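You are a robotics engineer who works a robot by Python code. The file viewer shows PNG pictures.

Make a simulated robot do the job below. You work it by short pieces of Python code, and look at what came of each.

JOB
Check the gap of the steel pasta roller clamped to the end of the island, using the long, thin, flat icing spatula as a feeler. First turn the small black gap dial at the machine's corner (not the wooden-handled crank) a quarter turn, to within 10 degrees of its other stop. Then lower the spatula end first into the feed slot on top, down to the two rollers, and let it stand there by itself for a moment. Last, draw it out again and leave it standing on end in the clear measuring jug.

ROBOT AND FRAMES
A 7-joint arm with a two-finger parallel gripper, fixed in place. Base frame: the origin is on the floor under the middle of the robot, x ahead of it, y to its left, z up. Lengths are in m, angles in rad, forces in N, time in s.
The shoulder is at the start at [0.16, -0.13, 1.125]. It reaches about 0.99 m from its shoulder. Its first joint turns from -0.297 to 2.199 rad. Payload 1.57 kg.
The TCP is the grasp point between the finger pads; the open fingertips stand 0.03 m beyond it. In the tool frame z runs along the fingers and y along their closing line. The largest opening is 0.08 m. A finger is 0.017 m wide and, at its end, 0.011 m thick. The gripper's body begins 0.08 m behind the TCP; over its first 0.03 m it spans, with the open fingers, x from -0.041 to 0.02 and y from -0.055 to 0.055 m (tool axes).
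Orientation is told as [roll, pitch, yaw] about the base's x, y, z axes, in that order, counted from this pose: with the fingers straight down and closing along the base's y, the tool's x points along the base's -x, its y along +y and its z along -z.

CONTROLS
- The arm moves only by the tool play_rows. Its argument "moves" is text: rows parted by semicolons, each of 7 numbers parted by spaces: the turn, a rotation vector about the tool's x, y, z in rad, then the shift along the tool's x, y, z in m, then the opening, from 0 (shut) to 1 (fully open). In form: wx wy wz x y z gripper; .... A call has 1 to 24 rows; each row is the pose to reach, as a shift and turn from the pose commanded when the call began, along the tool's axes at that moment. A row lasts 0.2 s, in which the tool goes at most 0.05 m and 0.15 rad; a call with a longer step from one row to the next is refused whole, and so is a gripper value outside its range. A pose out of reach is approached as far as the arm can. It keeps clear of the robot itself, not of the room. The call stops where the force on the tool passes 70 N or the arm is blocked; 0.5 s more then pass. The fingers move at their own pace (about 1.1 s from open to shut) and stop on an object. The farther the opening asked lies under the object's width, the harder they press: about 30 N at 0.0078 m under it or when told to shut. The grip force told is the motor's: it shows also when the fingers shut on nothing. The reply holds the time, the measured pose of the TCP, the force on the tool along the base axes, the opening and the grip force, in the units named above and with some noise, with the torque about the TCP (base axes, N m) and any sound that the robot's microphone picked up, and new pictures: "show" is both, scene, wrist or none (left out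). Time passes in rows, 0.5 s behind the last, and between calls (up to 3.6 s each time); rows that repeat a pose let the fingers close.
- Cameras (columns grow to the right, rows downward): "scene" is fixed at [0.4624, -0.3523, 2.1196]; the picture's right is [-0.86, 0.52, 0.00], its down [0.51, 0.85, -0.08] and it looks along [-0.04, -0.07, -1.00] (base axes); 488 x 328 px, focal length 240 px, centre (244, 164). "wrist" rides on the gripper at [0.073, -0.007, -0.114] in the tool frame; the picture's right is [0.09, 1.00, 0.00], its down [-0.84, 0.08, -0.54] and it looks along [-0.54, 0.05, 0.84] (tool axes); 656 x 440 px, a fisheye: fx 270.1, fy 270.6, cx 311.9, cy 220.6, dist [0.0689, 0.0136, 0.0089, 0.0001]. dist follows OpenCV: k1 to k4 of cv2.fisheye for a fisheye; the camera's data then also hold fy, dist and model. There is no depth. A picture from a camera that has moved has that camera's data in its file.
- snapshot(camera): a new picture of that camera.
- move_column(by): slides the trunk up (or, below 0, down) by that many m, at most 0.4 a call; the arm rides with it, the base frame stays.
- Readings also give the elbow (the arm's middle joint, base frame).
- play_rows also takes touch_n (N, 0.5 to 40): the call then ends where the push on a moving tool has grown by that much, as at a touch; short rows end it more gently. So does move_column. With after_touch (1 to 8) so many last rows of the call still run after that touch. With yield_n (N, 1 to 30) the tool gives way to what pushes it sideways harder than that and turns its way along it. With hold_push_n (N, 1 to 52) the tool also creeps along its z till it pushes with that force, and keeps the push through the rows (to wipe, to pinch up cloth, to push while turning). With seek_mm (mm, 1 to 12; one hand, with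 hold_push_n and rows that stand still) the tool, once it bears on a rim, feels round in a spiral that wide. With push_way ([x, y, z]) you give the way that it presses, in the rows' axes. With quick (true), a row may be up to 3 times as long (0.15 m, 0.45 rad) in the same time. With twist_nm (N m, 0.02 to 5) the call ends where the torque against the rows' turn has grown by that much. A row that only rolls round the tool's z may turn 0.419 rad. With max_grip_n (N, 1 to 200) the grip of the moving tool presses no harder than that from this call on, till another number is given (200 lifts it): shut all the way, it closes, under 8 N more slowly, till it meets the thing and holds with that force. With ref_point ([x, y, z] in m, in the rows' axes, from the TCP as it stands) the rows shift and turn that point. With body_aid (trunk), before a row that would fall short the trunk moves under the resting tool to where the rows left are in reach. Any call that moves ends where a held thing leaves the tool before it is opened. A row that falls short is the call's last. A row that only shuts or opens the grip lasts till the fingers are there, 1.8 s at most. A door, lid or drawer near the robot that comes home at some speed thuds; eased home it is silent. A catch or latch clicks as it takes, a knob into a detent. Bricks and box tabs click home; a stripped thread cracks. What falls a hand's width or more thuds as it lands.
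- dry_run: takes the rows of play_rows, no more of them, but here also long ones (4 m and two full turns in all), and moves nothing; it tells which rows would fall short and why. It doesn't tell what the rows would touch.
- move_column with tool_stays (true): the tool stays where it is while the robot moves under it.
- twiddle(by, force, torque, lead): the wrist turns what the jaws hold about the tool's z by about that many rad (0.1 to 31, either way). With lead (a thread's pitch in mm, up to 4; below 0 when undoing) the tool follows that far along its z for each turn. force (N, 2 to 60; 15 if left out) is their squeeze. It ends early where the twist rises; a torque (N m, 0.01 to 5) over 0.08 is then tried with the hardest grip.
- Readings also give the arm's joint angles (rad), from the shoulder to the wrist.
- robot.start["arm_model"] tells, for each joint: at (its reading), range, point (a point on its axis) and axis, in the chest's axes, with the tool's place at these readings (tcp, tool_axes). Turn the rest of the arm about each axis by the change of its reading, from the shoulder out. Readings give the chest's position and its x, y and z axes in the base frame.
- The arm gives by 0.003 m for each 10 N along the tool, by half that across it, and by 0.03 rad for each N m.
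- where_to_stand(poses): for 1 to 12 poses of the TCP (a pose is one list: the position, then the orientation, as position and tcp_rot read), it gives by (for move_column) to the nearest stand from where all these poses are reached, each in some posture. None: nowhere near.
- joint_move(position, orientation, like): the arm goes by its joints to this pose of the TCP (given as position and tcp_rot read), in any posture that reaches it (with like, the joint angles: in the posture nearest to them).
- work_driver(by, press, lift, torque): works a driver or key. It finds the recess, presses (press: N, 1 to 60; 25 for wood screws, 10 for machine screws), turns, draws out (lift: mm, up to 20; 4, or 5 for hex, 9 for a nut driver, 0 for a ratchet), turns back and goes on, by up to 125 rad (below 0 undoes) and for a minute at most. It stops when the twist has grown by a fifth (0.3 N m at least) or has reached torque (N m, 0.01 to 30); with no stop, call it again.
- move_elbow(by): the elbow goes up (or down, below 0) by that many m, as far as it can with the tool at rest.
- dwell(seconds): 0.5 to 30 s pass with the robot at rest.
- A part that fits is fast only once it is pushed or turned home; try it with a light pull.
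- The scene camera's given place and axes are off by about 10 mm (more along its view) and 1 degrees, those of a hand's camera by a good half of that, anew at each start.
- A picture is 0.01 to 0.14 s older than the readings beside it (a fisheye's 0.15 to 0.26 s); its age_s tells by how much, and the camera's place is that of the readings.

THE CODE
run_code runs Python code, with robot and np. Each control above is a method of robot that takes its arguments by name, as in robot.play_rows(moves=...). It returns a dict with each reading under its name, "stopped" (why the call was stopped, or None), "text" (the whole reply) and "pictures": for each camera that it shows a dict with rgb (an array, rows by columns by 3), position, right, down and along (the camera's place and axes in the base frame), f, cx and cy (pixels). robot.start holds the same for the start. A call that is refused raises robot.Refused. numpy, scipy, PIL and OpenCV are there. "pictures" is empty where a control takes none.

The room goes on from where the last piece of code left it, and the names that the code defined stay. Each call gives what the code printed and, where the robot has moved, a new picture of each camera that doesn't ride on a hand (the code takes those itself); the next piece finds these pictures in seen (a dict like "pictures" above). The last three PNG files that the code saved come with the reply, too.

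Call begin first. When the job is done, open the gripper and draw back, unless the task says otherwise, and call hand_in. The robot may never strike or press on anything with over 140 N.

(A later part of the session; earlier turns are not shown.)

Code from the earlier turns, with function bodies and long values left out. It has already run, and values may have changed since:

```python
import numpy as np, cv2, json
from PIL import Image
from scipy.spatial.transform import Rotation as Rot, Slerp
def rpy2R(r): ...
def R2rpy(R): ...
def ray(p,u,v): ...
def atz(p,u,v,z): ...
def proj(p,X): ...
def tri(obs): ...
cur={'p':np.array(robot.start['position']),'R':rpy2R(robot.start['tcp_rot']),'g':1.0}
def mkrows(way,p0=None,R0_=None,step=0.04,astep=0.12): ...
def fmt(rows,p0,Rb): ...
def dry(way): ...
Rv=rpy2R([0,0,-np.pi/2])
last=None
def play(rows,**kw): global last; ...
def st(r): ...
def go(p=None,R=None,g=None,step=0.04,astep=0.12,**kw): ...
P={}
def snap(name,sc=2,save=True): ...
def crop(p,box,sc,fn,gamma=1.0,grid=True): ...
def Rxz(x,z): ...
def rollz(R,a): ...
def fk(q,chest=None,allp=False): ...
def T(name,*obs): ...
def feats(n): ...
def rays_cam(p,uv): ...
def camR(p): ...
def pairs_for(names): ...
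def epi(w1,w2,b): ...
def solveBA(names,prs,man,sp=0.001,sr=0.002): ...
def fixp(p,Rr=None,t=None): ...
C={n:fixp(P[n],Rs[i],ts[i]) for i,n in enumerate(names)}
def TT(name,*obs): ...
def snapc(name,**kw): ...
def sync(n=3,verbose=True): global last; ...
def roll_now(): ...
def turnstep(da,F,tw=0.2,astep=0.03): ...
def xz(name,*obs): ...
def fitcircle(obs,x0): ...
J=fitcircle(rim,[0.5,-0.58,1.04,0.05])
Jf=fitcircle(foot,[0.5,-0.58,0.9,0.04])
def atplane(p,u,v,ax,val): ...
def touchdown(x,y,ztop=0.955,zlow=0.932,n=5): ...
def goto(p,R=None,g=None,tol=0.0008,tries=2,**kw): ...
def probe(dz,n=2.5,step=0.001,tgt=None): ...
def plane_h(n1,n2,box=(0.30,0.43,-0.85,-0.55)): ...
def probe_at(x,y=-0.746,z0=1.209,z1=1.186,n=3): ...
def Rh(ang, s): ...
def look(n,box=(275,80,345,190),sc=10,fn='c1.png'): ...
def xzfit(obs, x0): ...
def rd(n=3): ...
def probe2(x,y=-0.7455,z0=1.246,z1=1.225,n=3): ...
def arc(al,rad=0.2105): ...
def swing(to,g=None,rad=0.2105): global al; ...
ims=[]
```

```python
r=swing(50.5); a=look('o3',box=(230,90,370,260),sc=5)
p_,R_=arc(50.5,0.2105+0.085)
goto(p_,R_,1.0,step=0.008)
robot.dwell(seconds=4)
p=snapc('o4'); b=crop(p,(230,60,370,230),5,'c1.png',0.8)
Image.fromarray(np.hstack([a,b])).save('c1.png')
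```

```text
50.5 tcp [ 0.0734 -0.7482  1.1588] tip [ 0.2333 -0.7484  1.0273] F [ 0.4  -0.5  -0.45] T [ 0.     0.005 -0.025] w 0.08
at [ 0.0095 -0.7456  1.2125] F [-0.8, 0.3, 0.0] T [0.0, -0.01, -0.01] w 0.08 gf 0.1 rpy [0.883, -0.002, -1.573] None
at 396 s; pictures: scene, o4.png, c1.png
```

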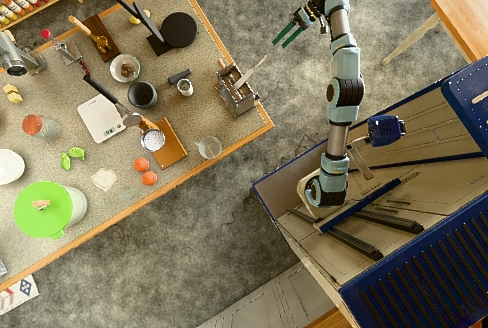

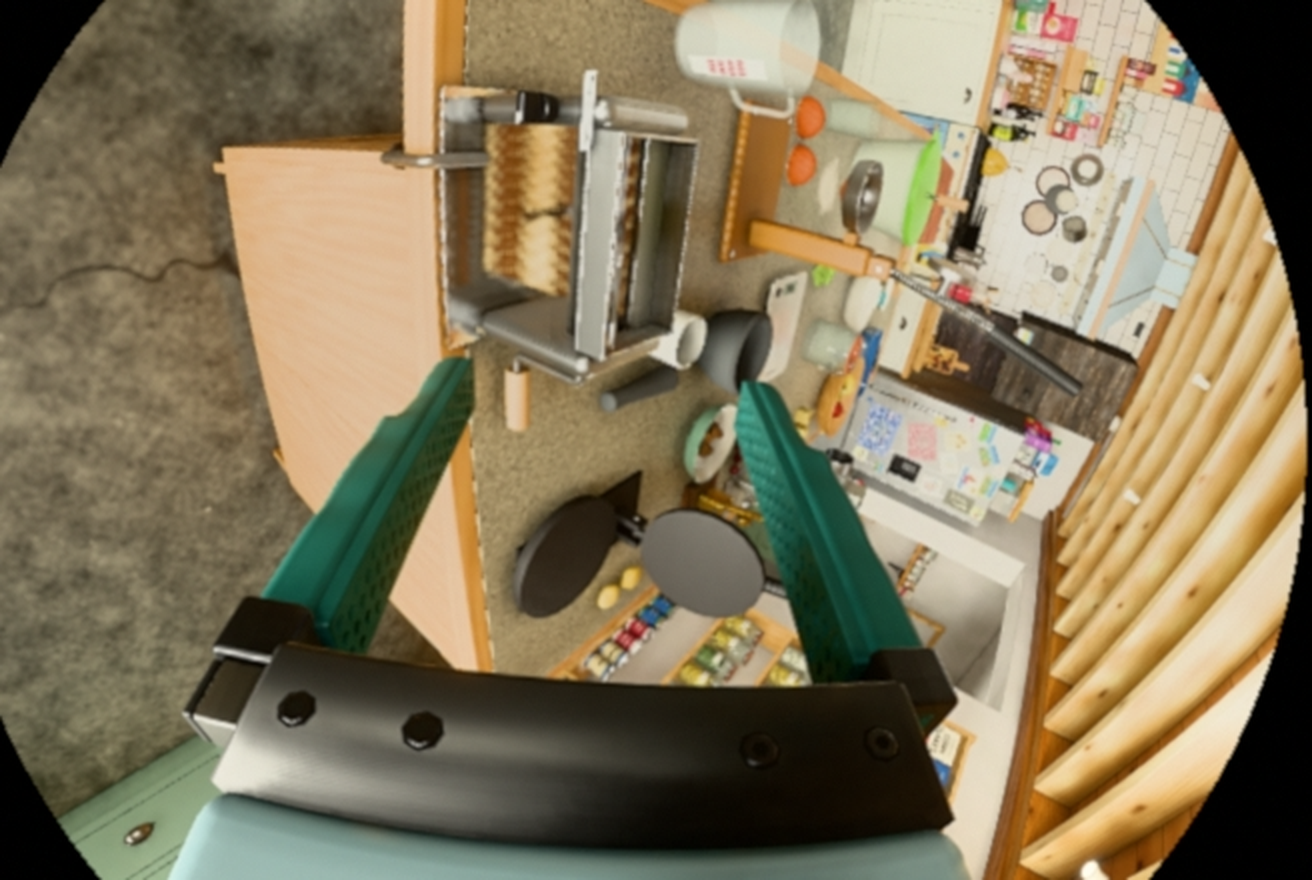

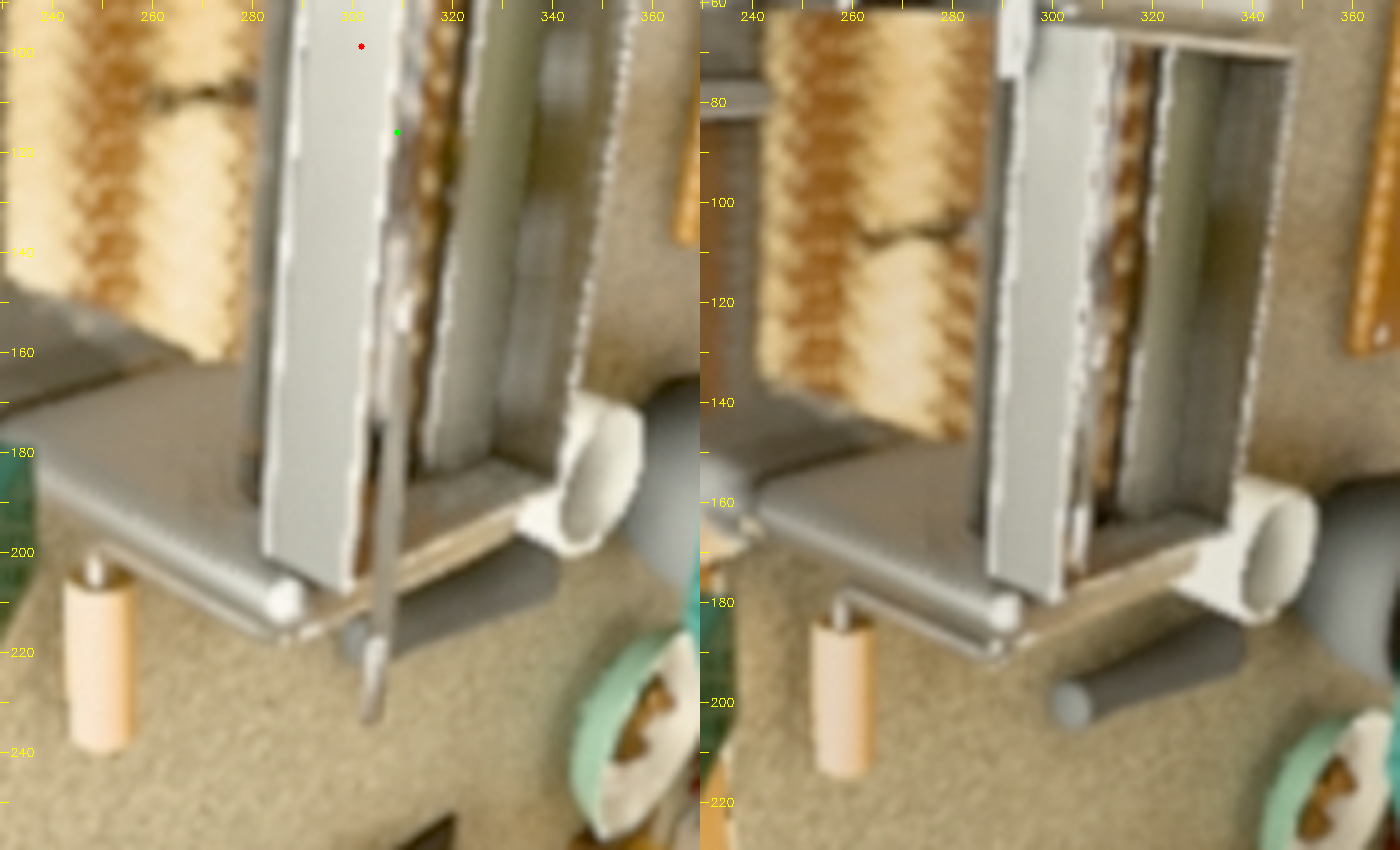

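```python
p_,R_=arc(50.5,0.2105)
goto(p_,R_,1.0,step=0.008,touch_n=3); rd(2)
r=play([(cur['p'],cur['R'],0.3)]); rd(1)
a=look('q0',box=(250,90,360,260),sc=6)
```

```text
at [ 0.073  -0.7474  1.1565] F [0.4, 0.1, 0.6] T [0.02, -0.03, -0.01] w 0.08 gf 0.1 rpy [0.883, -0.002, -1.573] None
tcp [ 0.0729 -0.7474  1.1565] tip [ 0.2331 -0.748   1.0254] F [-0.4   0.25 -0.25] T [ 0.005 -0.005  0.015] w 0.08
tcp [ 0.0735 -0.7456  1.1571] tip [ 0.2334 -0.7444  1.0257] F [0.7 0.  0.3] T [ 0.01 -0.03  0.  ] w 0.0235
at 403 s; pictures: scene, c1.png
```

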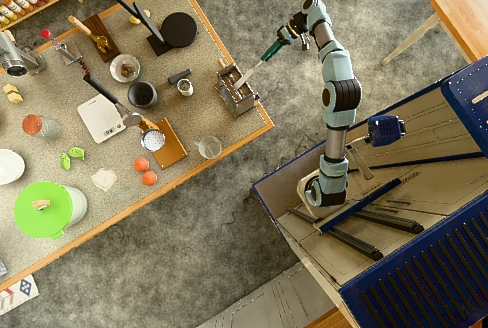

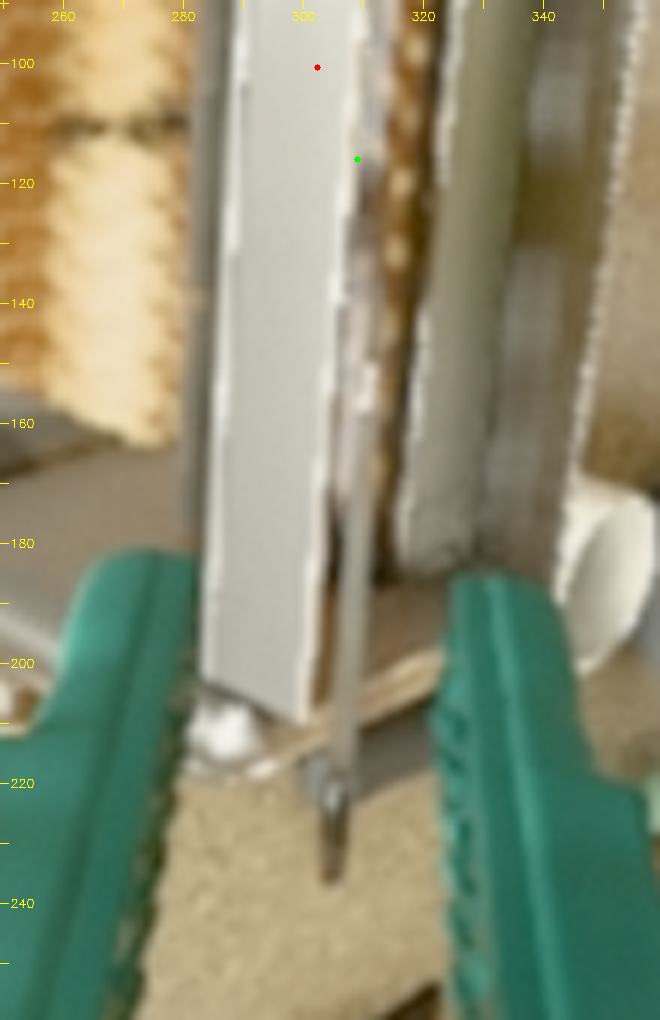

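```python
R_=arc(52)[1]
goto(cur['p']+0.0012*R_[:,1],R_,0.2)
a=look('q1',box=(260,90,350,260),sc=6)
r=play([(cur['p'],cur['R'],0.0)]); rd(2)
b=look('q2',box=(260,90,350,260),sc=6)
goto(cur['p']+[-0.003,0,0.012],step=0.003,touch_n=4); rd(2)
c=look('q3',box=(260,90,350,260),sc=6)
Image.fromarray(np.hstack([a,b,c])).save('c1.png')
```

```text
at [ 0.074  -0.7472  1.1582] F [-0.4, -0.5, -0.4] T [0.0, 0.02, 0.01] w 0.0157 gf 0.1 rpy [0.908, 0.002, -1.57] None
tcp [ 0.0737 -0.7472  1.1584] tip [ 0.2371 -0.7468  1.0313] F [-0.1  -0.05  0.65] T [0.    0.01  0.025] w 0.0032
at [ 0.0716 -0.7453  1.1692] F [-1.1, -0.8, -0.8] T [0.04, 0.02, 0.0] w 0.0032 gf 30.1 rpy [0.906, 0.002, -1.57] None
tcp [ 0.0716 -0.7453  1.1691] tip [ 0.2348 -0.7449  1.0417] F [ 0.45  0.2  -0.15] T [-0.005  0.04  -0.02 ] w 0.0032
at 410 s; pictures: scene, c1.png
```

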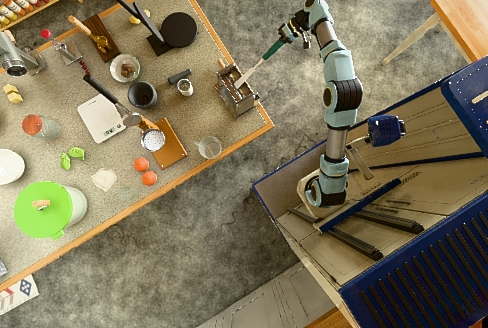

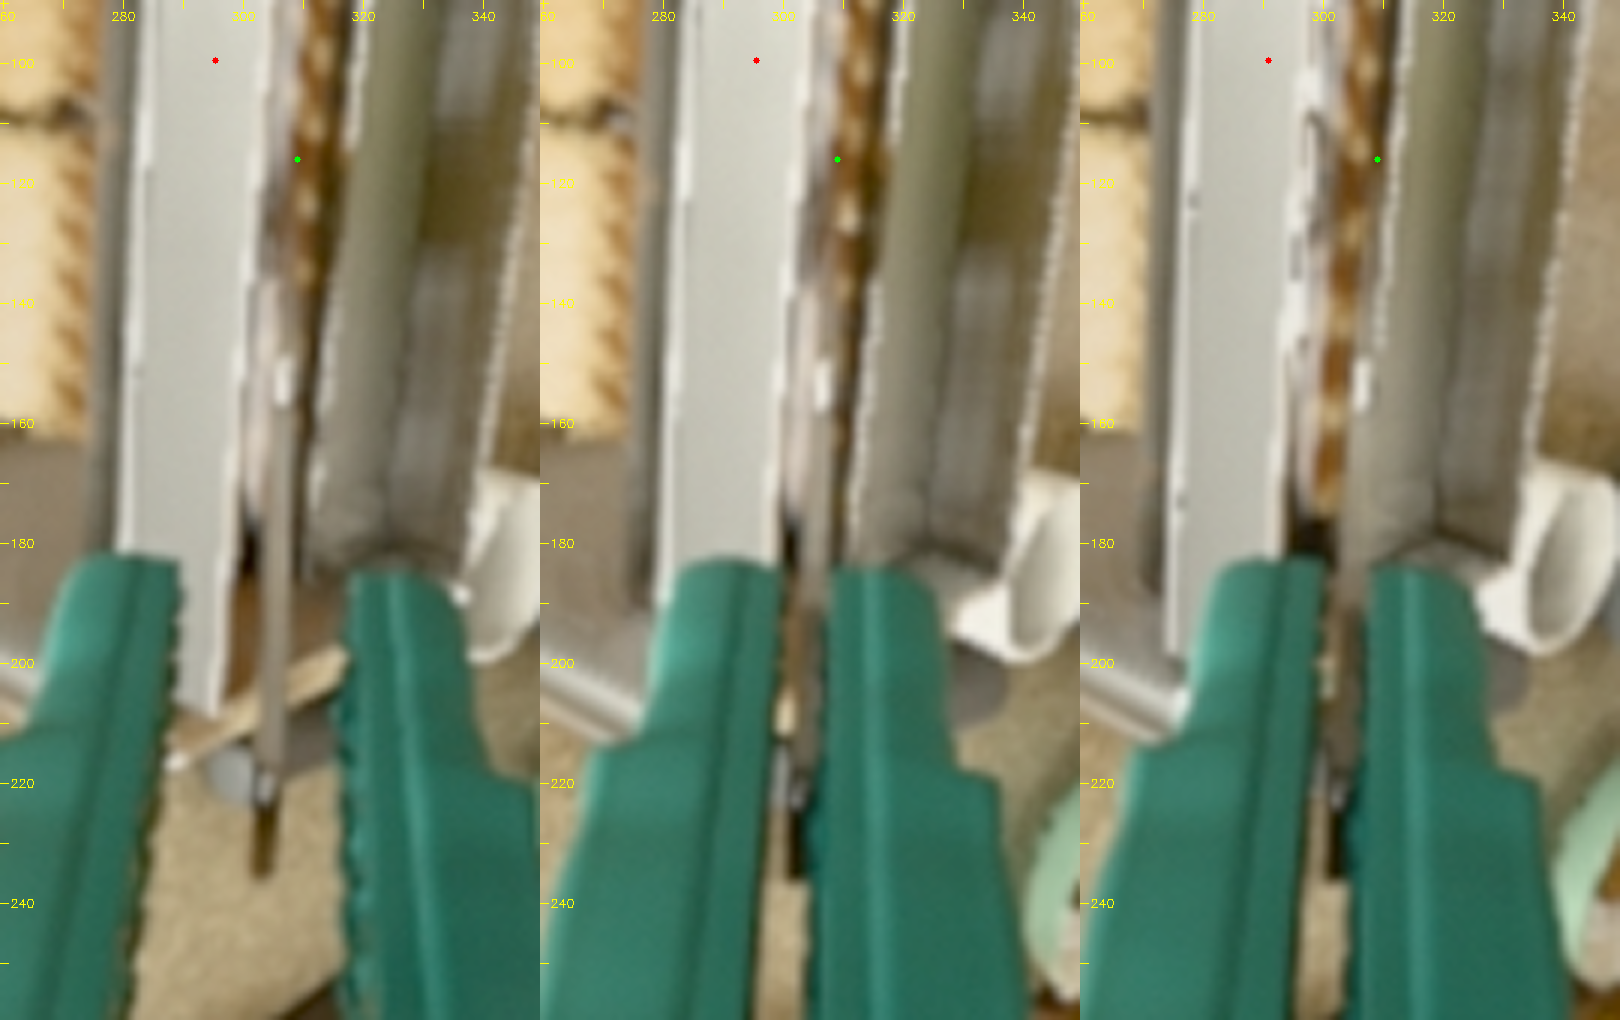

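```python
LT=np.array([0,0.0004,0.207])
def tippose(tip,R): return np.array(tip,float)-R@LT,R
def tipmove(tip,R,n,**kw):
    t0=cur['p']+cur['R']@LT; Ra=cur['R']; rv=Rot.from_matrix(Ra.T@R).as_rotvec()
    rows=[(*tippose(t0+(np.array(tip)-t0)*i/n,Ra@Rot.from_rotvec(rv*i/n).as_matrix()),cur['g']) for i in range(1,n+1)]
    return play(rows,**kw)
tipmove([0.236,-0.745,1.046],arc(26)[1],14); rd(1)
tipmove([0.236,-0.74,1.046],Rv,14); rd(1)
psi=np.radians(17); Rp=Rot.from_rotvec([-psi,0,0]).as_matrix()@Rv
print(Rp.round(3))
tipmove([0.236,-0.716,1.046],Rp,14); rd(2)
a=look('s0',box=(260,70,360,250),sc=6)
print('end wall',[atz(C[n],u,v,1.0526).round(4).tolist() for n,u,v in [('e0',340,-0.0),('e1',400,4),('k0',310,70.5),('a2',310,194.5),('a3',330,57)]])
```

```text
tcp [ 0.1421 -0.7459  1.2328] tip [ 0.2338 -0.7455  1.0472] F [0.1 1.  0.1] T [ 0.02 -0.01 -0.02] w 0.0032
tcp [ 0.2385 -0.7408  1.2527] tip [ 0.2387 -0.7422  1.0457] F [ 0.4 -0.4 -0.6] T [ 0.   -0.01 -0.03] w 0.0032
[[-0.     1.     0.   ]
 [ 0.956  0.    -0.292]
 [-0.292 -0.    -0.956]]
tcp [ 0.2345 -0.654   1.2447] tip [ 0.2346 -0.7138  1.0465] F [ 0.15 -0.3  -0.4 ] T [0.015 0.    0.   ] w 0.0032
end wall [[0.2508, -0.6783, 1.0526], [0.2309, -0.6762, 1.0526], [0.2365, -0.6762, 1.0526], [0.2337, -0.6763, 1.0526], [0.2341, -0.6756, 1.0526]]
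at 421 s; pictures: scene, c1.png
```

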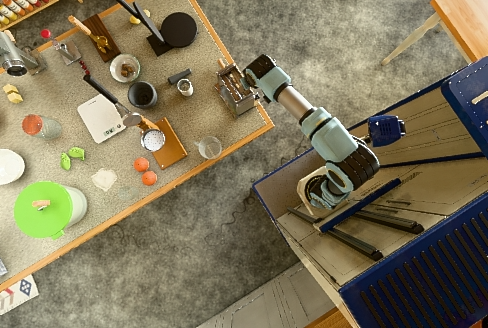

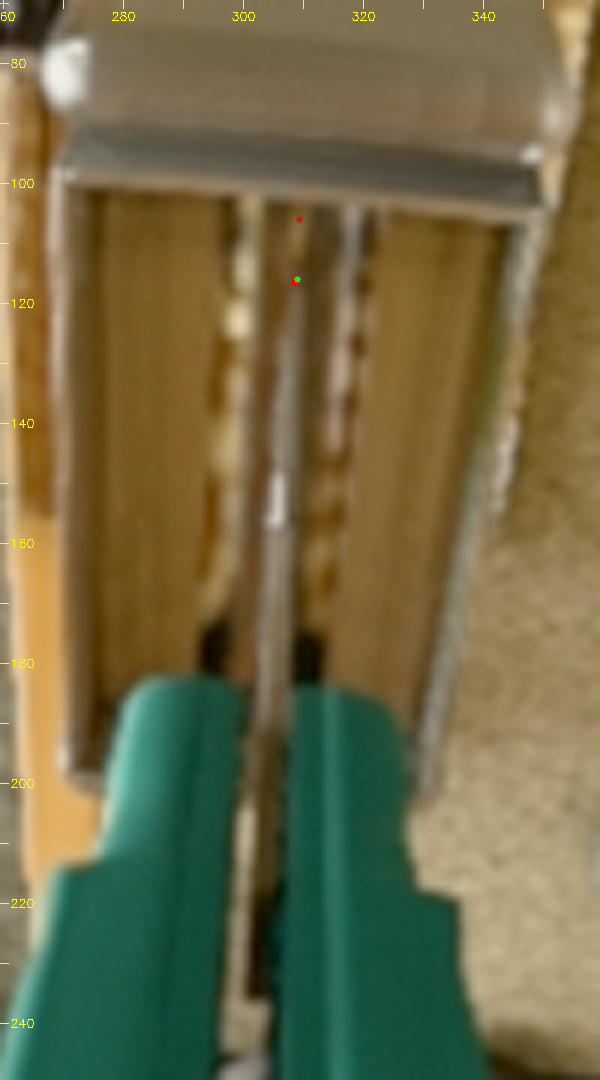

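```python
r,F,Tq=probe(0,n=3,tgt=tippose([0.2358,-0.714,1.024],Rp)[0]); rd(2)
zseat=(cur['p']+cur['R']@LT)[2]
tipmove([0.236,-0.713,zseat+0.0025],Rp,1); rd(2)
y=-0.713
for i in range(16):
    y+=0.0015 if y<-0.706 else 0.001
    tipmove([0.236,y,zseat+0.002],Rp,1,touch_n=3); print('%.4f'%y,end=' '); F,Tq=rd(2)
    if Tq[0]<-0.07 or F[1]<-1.5 or last['stopped']: break
a=look('s1',box=(260,70,360,250),sc=6)
```

```text
stop: stopped in row 18: the force on the tool changed by as much as was asked; the commanded pose now lies on the row's line, as far along as the tool got [0.2372, -0.6536, 1.2285] [-0.1, 0.8, -0.7] [0.02, 0.02, -0.05]
sync [ 0.2372 -0.6537  1.2285] F [-0.23  0.23 -0.8 ] T [0.05  0.043 0.   ] w 0.0032 gf 30.5
tcp [ 0.2372 -0.6537  1.2285] tip [ 0.2371 -0.7137  1.0304] F [-0.55 -0.25 -0.9 ] T [0.025 0.035 0.   ] w 0.0032
tcp [ 0.2342 -0.6523  1.2314] tip [ 0.236  -0.7127  1.0334] F [ 0.    0.   -0.95] T [0.03 0.01 0.  ] w 0.0032
-0.7115 tcp [ 0.2352 -0.651   1.2304] tip [ 0.2344 -0.7122  1.0326] F [-0.35 -0.05 -0.6 ] T [-0.005 -0.065  0.02 ] w 0.0032
-0.7100 tcp [ 0.2356 -0.6502  1.2306] tip [ 0.236  -0.7108  1.0326] F [ 0.3  -0.05 -0.1 ] T [ 0.015 -0.065  0.   ] w 0.0032
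-0.7085 tcp [ 0.237  -0.6466  1.2288] tip [ 0.2367 -0.7078  1.0311] F [ 0.65  0.65 -0.8 ] T [ 0.005 -0.025  0.01 ] w 0.0032
-0.7070 tcp [ 0.2349 -0.6482  1.2304] tip [ 0.2353 -0.7074  1.032 ] F [-0.1   0.   -0.05] T [ 0.015 -0.09   0.   ] w 0.0032
-0.7055 tcp [ 0.2344 -0.6452  1.2321] tip [ 0.2347 -0.7056  1.0342] F [ 0.05 -0.1   0.15] T [ 0.03  -0.045 -0.01 ] w 0.0032
-0.7045 tcp [ 0.2368 -0.6426  1.2308] tip [ 0.2375 -0.7032  1.0329] F [-0.6  -0.1   0.25] T [0.035 0.045 0.005] w 0.0032
-0.7035 tcp [ 0.2341 -0.6443  1.2292] tip [ 0.2354 -0.7051  1.0313] F [ 0.   -0.25 -0.45] T [ 0.005 -0.015  0.005] w 0.0032
-0.7025 tcp [ 0.2364 -0.6421  1.23  ] tip [ 0.2375 -0.7029  1.0321] F [0.25 0.05 0.1 ] T [ 0.05   0.005 -0.005] w 0.0032
-0.7015 tcp [ 0.2346 -0.6402  1.2301] tip [ 0.2342 -0.6997  1.0319] F [ 0.1   0.7  -0.55] T [ 0.    -0.055  0.01 ] w 0.0032
-0.7005 tcp [ 0.2368 -0.6386  1.2319] tip [ 0.2378 -0.701   1.0345] F [-0.35 -0.1  -0.75] T [0.015 0.    0.01 ] w 0.0032
-0.6995 tcp [ 0.2346 -0.6392  1.2306] tip [ 0.2349 -0.6986  1.0323] F [ 0.55 -0.05 -0.2 ] T [ 0.015 -0.115  0.045] w 0.0032
-0.6985 tcp [ 0.2356 -0.6399  1.2319] tip [ 0.2347 -0.7011  1.0342] F [-0.5  -0.4  -0.05] T [ 0.01  -0.015  0.015] w 0.0032
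-0.6975 tcp [ 0.235  -0.6354  1.2292] tip [ 0.2358 -0.6966  1.0314] F [ 0.35 -0.9   0.75] T [-0.325 -0.02   0.005] w 0.0032
at 451 s; pictures: scene, c1.png
```

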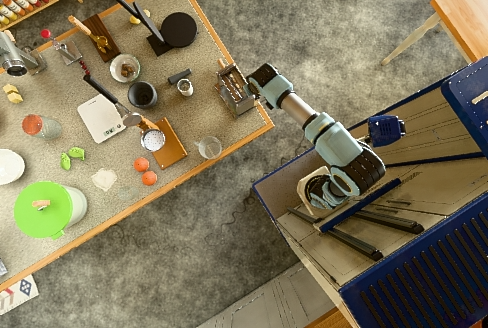

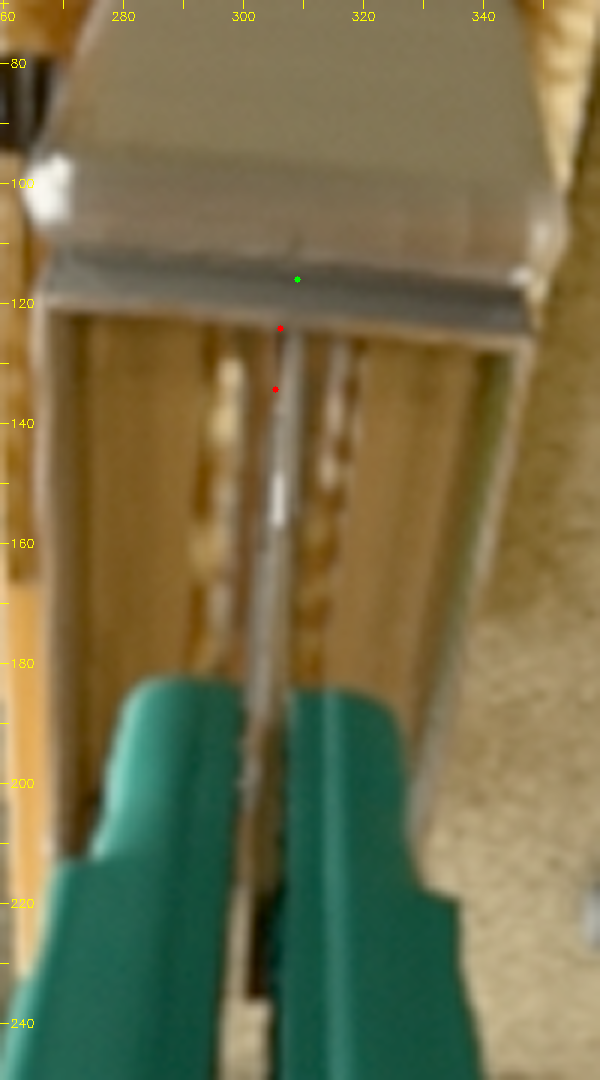

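```python
r=play([(cur['p']+0.0007*i*cur['R'][:,2],cur['R'],0.0) for i in (1,2)],touch_n=2.5); rd(2)
r=play([(cur['p'],cur['R'],0.15)]); rd(2)
a=look('s2',box=(260,100,360,260),sc=6)
rd(4)
b=look('s3',box=(260,100,360,260),sc=6)
Image.fromarray(np.hstack([a,b])).save('c1.png')
```

```text
STOP/short: stopped in row 2: the force on the tool changed by as much as was asked; the commanded pose now lies on the row's line, as far along as the tool got 
 time: 452.2
position: [0.2354, -0.6354, 1.2291]
tcp_rot: [-0.001, -0.3, -1.568]
ft_force: [-0.3, -0.6, -1.1]
torque: [-0.16, 0.01, -0.02]
grip_width: 0.0032
grip_force: 29.8
joint angles: [1.236, 0.14, -0.185, 1.747, -0.024, 0.96, 0.162]
elbow: [0.1856, -0.2215, 1.5171]
joints allow a turn about the tool's z of: [2.967, -3.142]
trunk travel left (down, up): [-0.699, 0.091]
chest position: [0.1612, 0.0004, 1.1237]
chest axes: [[1.0, 0.0, -0.0002], [0.0, 1.0, 0.0003], [0.0002, -0.0003, 1.0]]
stopped in row 2: the force on the tool changed by as much as was asked; the commanded pose now lies on the row's line, as far along as the tool got
tcp [ 0.2355 -0.6368  1.2293] tip [ 0.2358 -0.6971  1.0313] F [-0.6 -0.6 -0.8] T [-0.085  0.1   -0.035] w 0.0032
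tcp [ 0.2377 -0.6357  1.2299] tip [ 0.2386 -0.6961  1.0319] F [-0.25  0.05  0.1 ] T [-0.01  0.02 -0.01] w 0.0122
tcp [ 0.2377 -0.6357  1.2299] tip [ 0.2386 -0.6961  1.0319] F [ 0.35 -0.35  0.43] T [ 0.008 -0.01  -0.008] w 0.0122
at 457 s; pictures: scene, c1.png
```

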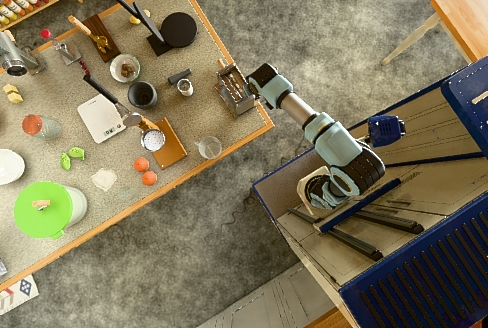

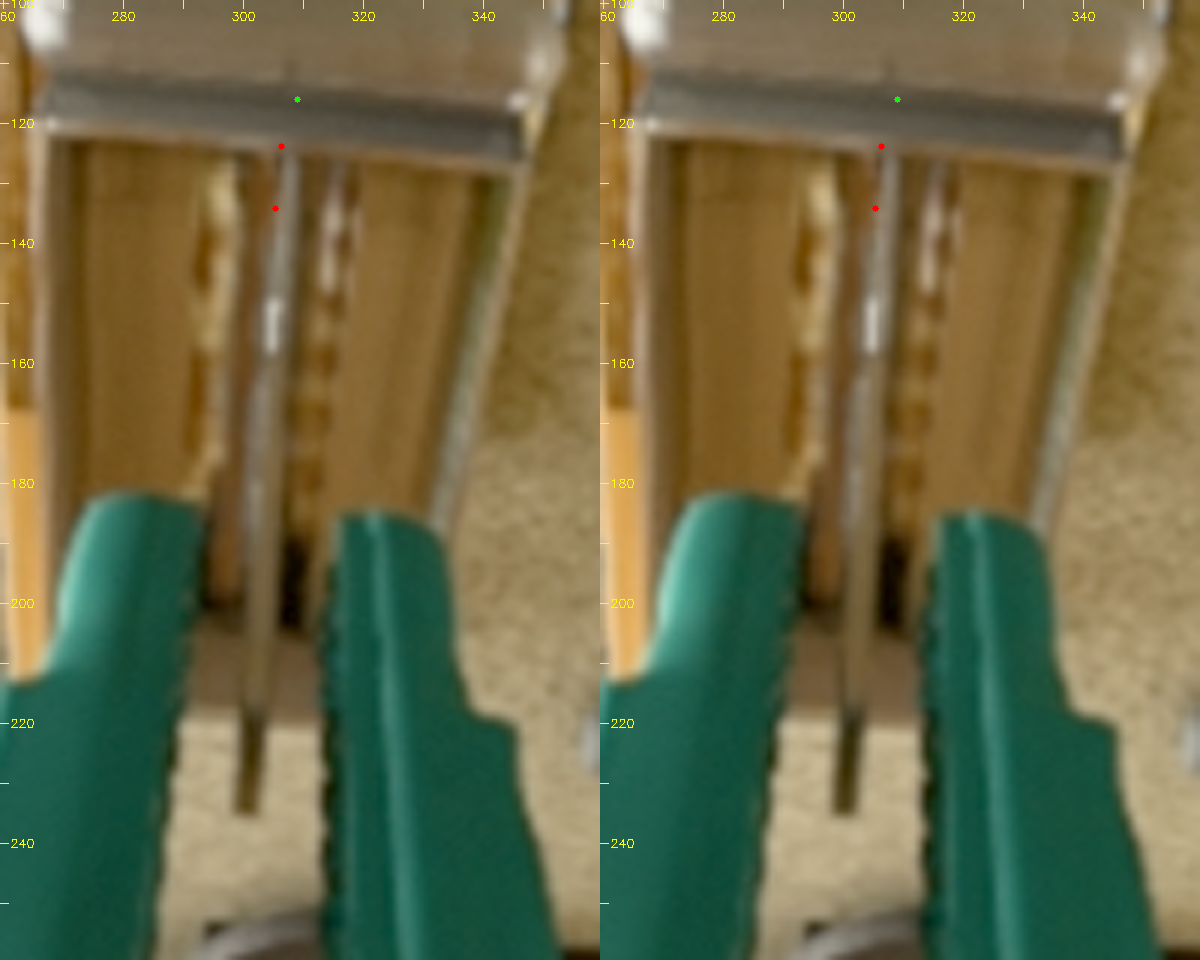

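```python
r=play([(cur['p'],cur['R'],1.0)]); rd(1)
a=look('s4',box=(260,100,360,260),sc=6)
robot.dwell(seconds=8)
b=look('s5',box=(260,100,360,260),sc=6)
Image.fromarray(np.hstack([a,b])).save('c1.png')
def hpos(n,v0=224,v1=233):
    g=P[n]['rgb'].astype(float).mean(2)[v0:v1,292:312].mean(0); wv=np.clip(np.median(g)-g-10,0,None); return (wv*np.arange(292,312)).sum()/wv.sum()
print([round(hpos(n),2) for n in ('s4','s5')])
```

```text
tcp [ 0.2376 -0.636   1.2299] tip [ 0.2381 -0.6964  1.0319] F [-0.2 -0.1 -0.5] T [ 0.01  0.02 -0.01] w 0.0796
[np.float64(301.2), np.float64(301.16)]
at 467 s; pictures: scene, c1.png
```

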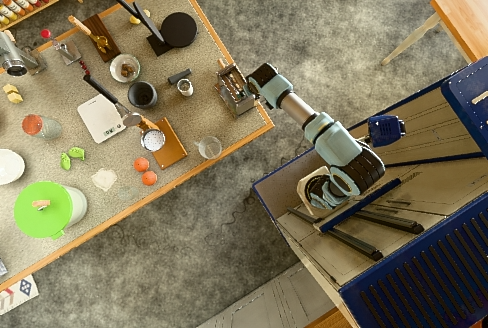

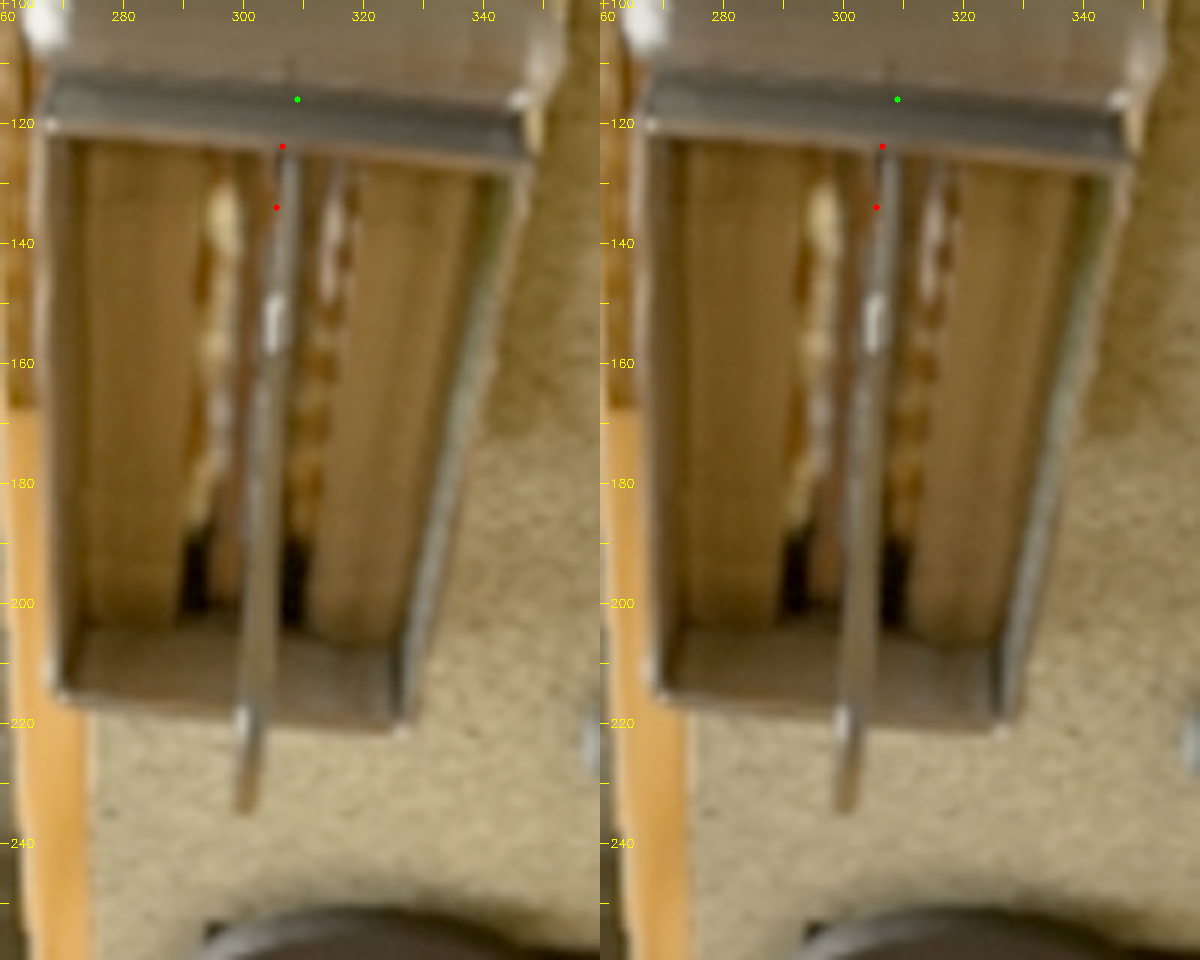

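```python
pS,RS=cur['p'].copy(),cur['R'].copy()
goto(pS-0.10*RS[:,2],RS,1.0,step=0.01)
robot.dwell(seconds=4)
p=snapc('s6'); crop(p,(250,70,370,210),7,'c1.png',0.8)
```

```text
at [ 0.2363 -0.6071  1.3236] F [0.7, 0.4, -0.1] T [-0.01, 0.0, 0.02] w 0.0796 gf 0.1 rpy [-0.001, -0.296, -1.566] None
at 473 s; pictures: scene, s6.png, c1.png
```

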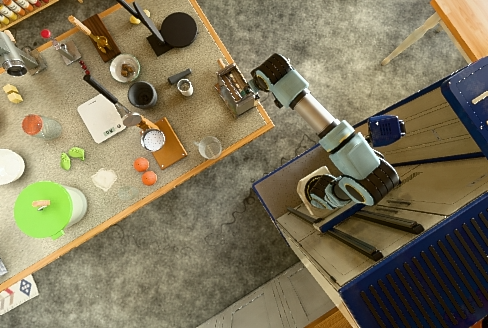

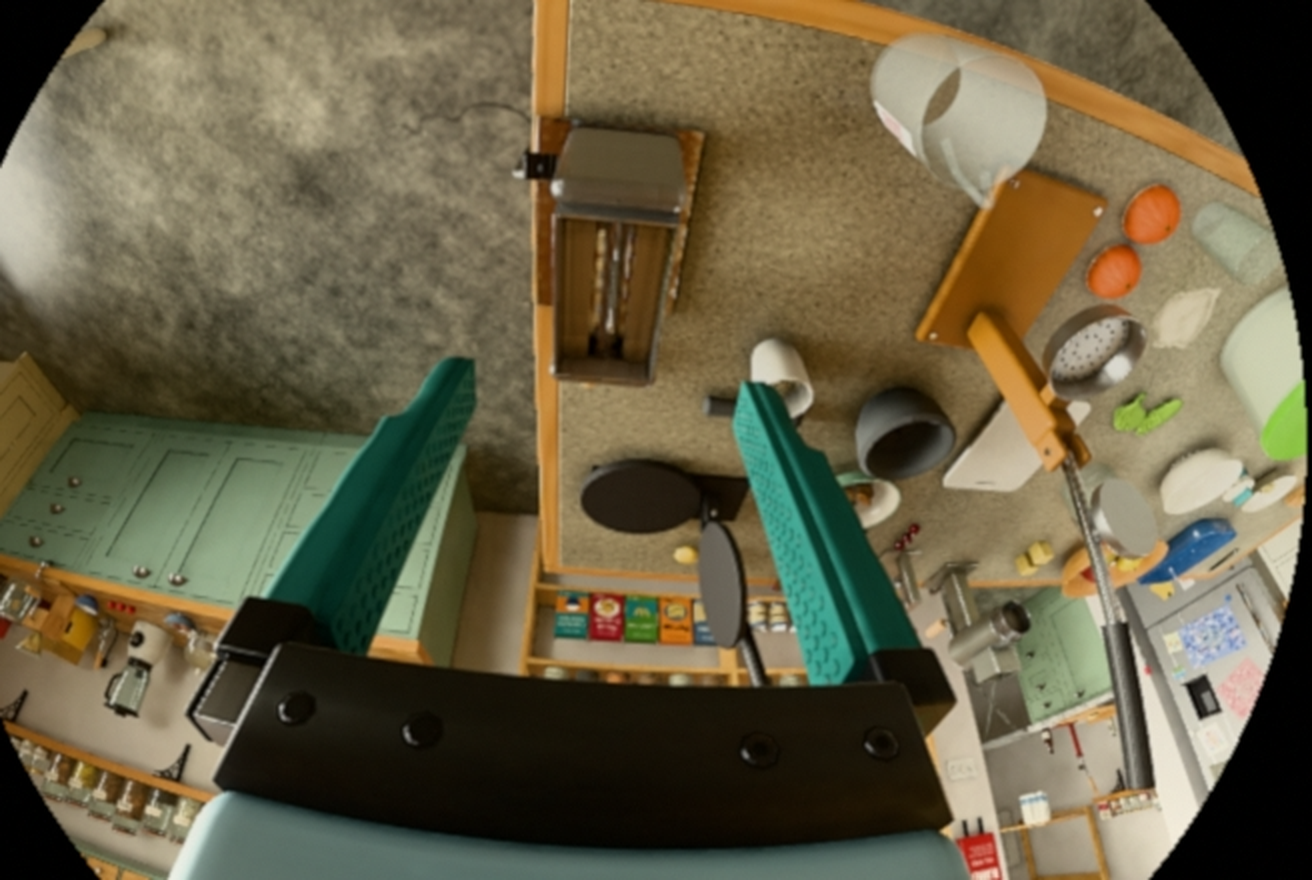

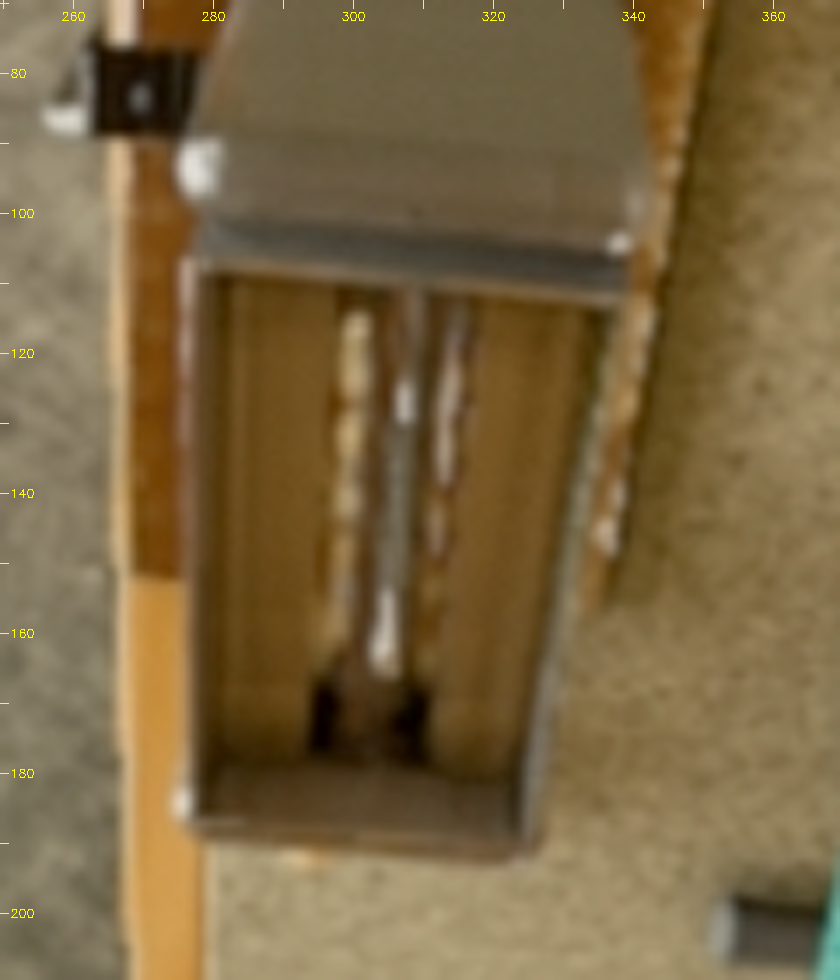

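```python
goto(pS+[-0.001,0,0],RS,1.0,step=0.008,touch_n=3); rd(1)
r=play([(cur['p'],cur['R'],0.25)])
a=look('t0',box=(260,100,360,260),sc=5)
r=play([(cur['p'],cur['R'],0.0)]); rd(2)
b=look('t1',box=(260,100,360,260),sc=5)
if last['grip_width']>0.002:
    goto(cur['p']-0.02*RS[:,2]+[0,-0.003,0],RS,0.0,step=0.004,touch_n=5)
    goto(cur['p']+[0,0,0.05],RS,0.0,step=0.01); rd(2)
c=look('t2',box=(260,100,360,260),sc=5)
Image.fromarray(np.hstack([a,b,c])).save('c1.png')
```

```text
at [ 0.2371 -0.6355  1.2303] F [0.0, 0.1, -0.1] T [0.01, 0.01, -0.03] w 0.0796 gf 0.0 rpy [-0.001, -0.296, -1.566] None
tcp [ 0.2371 -0.6355  1.2304] tip [ 0.2376 -0.6959  1.0324] F [0.4 0.1 0.2] T [-0.03 -0.02  0.01] w 0.0796
tcp [ 0.2367 -0.636   1.2297] tip [ 0.2368 -0.6956  1.0315] F [-0.7  -0.15  0.  ] T [ 0.07   0.1   -0.005] w 0.0033
at [ 0.236 -0.634  1.249] F [0.1, 0.2, -0.3] T [0.04, 0.01, 0.03] w 0.0033 gf 30.7 rpy [0.004, -0.295, -1.568] None
at [ 0.2372 -0.6329  1.2998] F [0.3, -0.6, -1.4] T [0.05, 0.01, -0.01] w 0.0033 gf 30.4 rpy [-0.001, -0.303, -1.567] None
tcp [ 0.2373 -0.6329  1.2998] tip [ 0.2377 -0.6947  1.1022] F [ 0.    0.7  -0.05] T [ 0.055 -0.01   0.015] w 0.0033
at 487 s; pictures: scene, c1.png
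```

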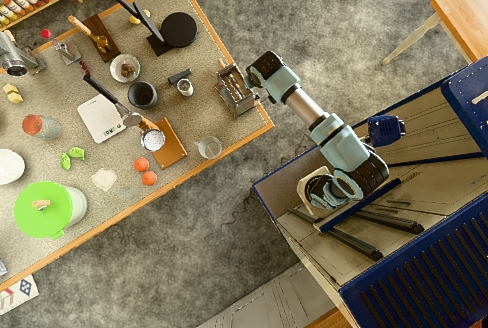

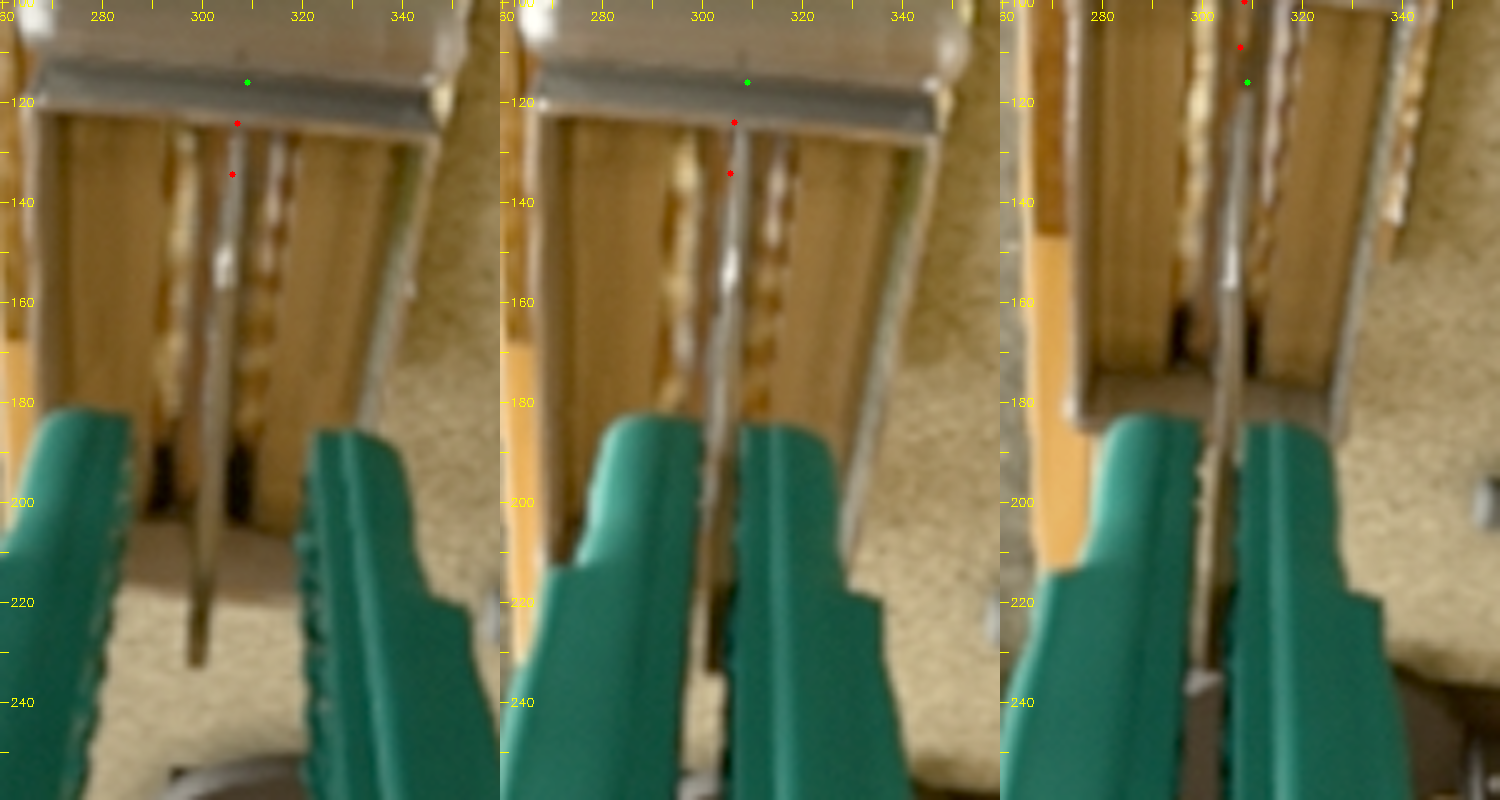

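```python
tipmove([0.30,-0.66,1.10],Rv,10)
tipmove([0.475,-0.5635,1.085],Rv,12); rd(2)
p=snapc('u0',save=False); box=(240,50,400,210); sc=6
a=crop(p,box,sc,'c1.png',0.8)
for (cx_,cy_,cz_,r_) in (J,Jf):
    for t in np.linspace(0,2*np.pi,36,endpoint=False):
        u,v=proj(p,[cx_+r_*np.cos(t),cy_+r_*np.sin(t),cz_]); cv2.circle(a,(int((u-box[0]+.5)*sc),int((v-box[1]+.5)*sc)),2,(255,0,0),-1)
Image.fromarray(a).save('c1.png')
```

```text
tcp [ 0.4752 -0.5632  1.2895] tip [ 0.4744 -0.5623  1.0825] F [-0.15 -0.3  -0.5 ] T [ 0.005  0.    -0.005] w 0.0033
at 493 s; pictures: scene, c1.png
```

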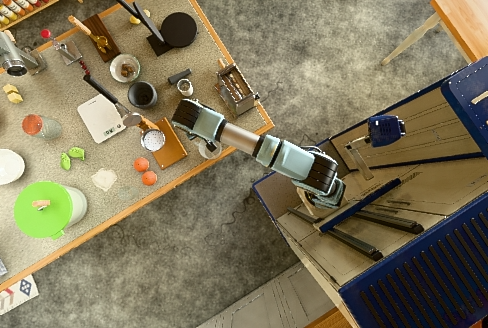

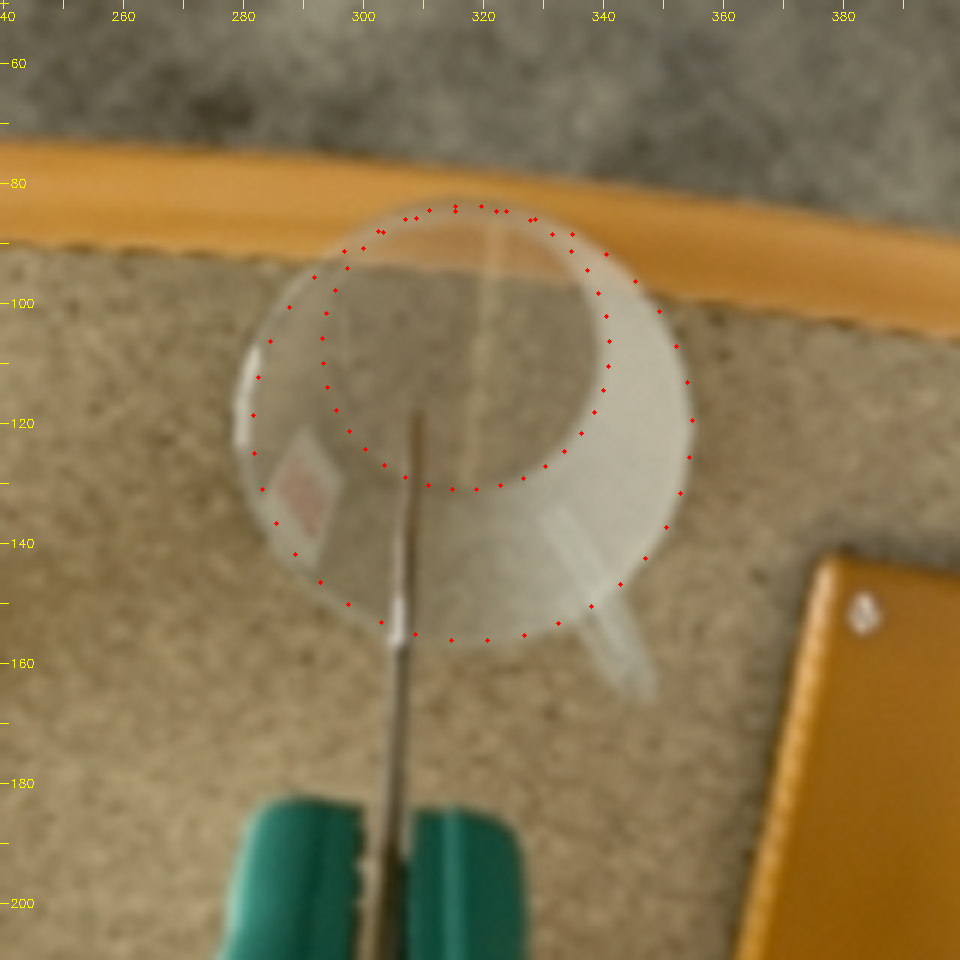

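```python
r=tipmove([0.469,-0.563,0.935],Rv,22,touch_n=4); rd(1)
Rj=arc(9)[1]
if not r['stopped']:
    r=tipmove([0.469,-0.563,0.933],Rj,10,touch_n=3); rd(1)
if not r['stopped']:
    r,F,Tq=probe(0,n=2.5,tgt=tippose([0.469,-0.563,0.910],Rj)[0]); rd(2)
p=snapc('u1',save=False); crop(p,(220,60,420,260),5,'c1.png',0.8)
```

```text
tcp [ 0.4669 -0.5631  1.1437] tip [ 0.4677 -0.5633  0.9367] F [-0.3  0.4 -0.1] T [0.03 0.   0.  ] w 0.0033
tcp [ 0.4374 -0.5625  1.1377] tip [ 0.4698 -0.5629  0.9332] F [-0.2 -0.2  0.1] T [-0.02  0.03  0.  ] w 0.0033
stop: stopped in row 14: the force on the tool changed by as much as was asked; the commanded pose now lies on the row's line, as far along as the tool got [0.4381, -0.5649, 1.1251] [0.4, 0.3, 0.0] [0.0, 0.01, 0.02]
sync [ 0.4386 -0.5652  1.1252] F [ 0.    0.07 -0.17] T [ 0.     0.013 -0.007] w 0.0033 gf 29.6
tcp [ 0.4386 -0.5652  1.1252] tip [ 0.4709 -0.5656  0.9207] F [ 0.65  1.   -0.1 ] T [ 0.    -0.01   0.015] w 0.0033
at 509 s; pictures: scene, c1.png
```

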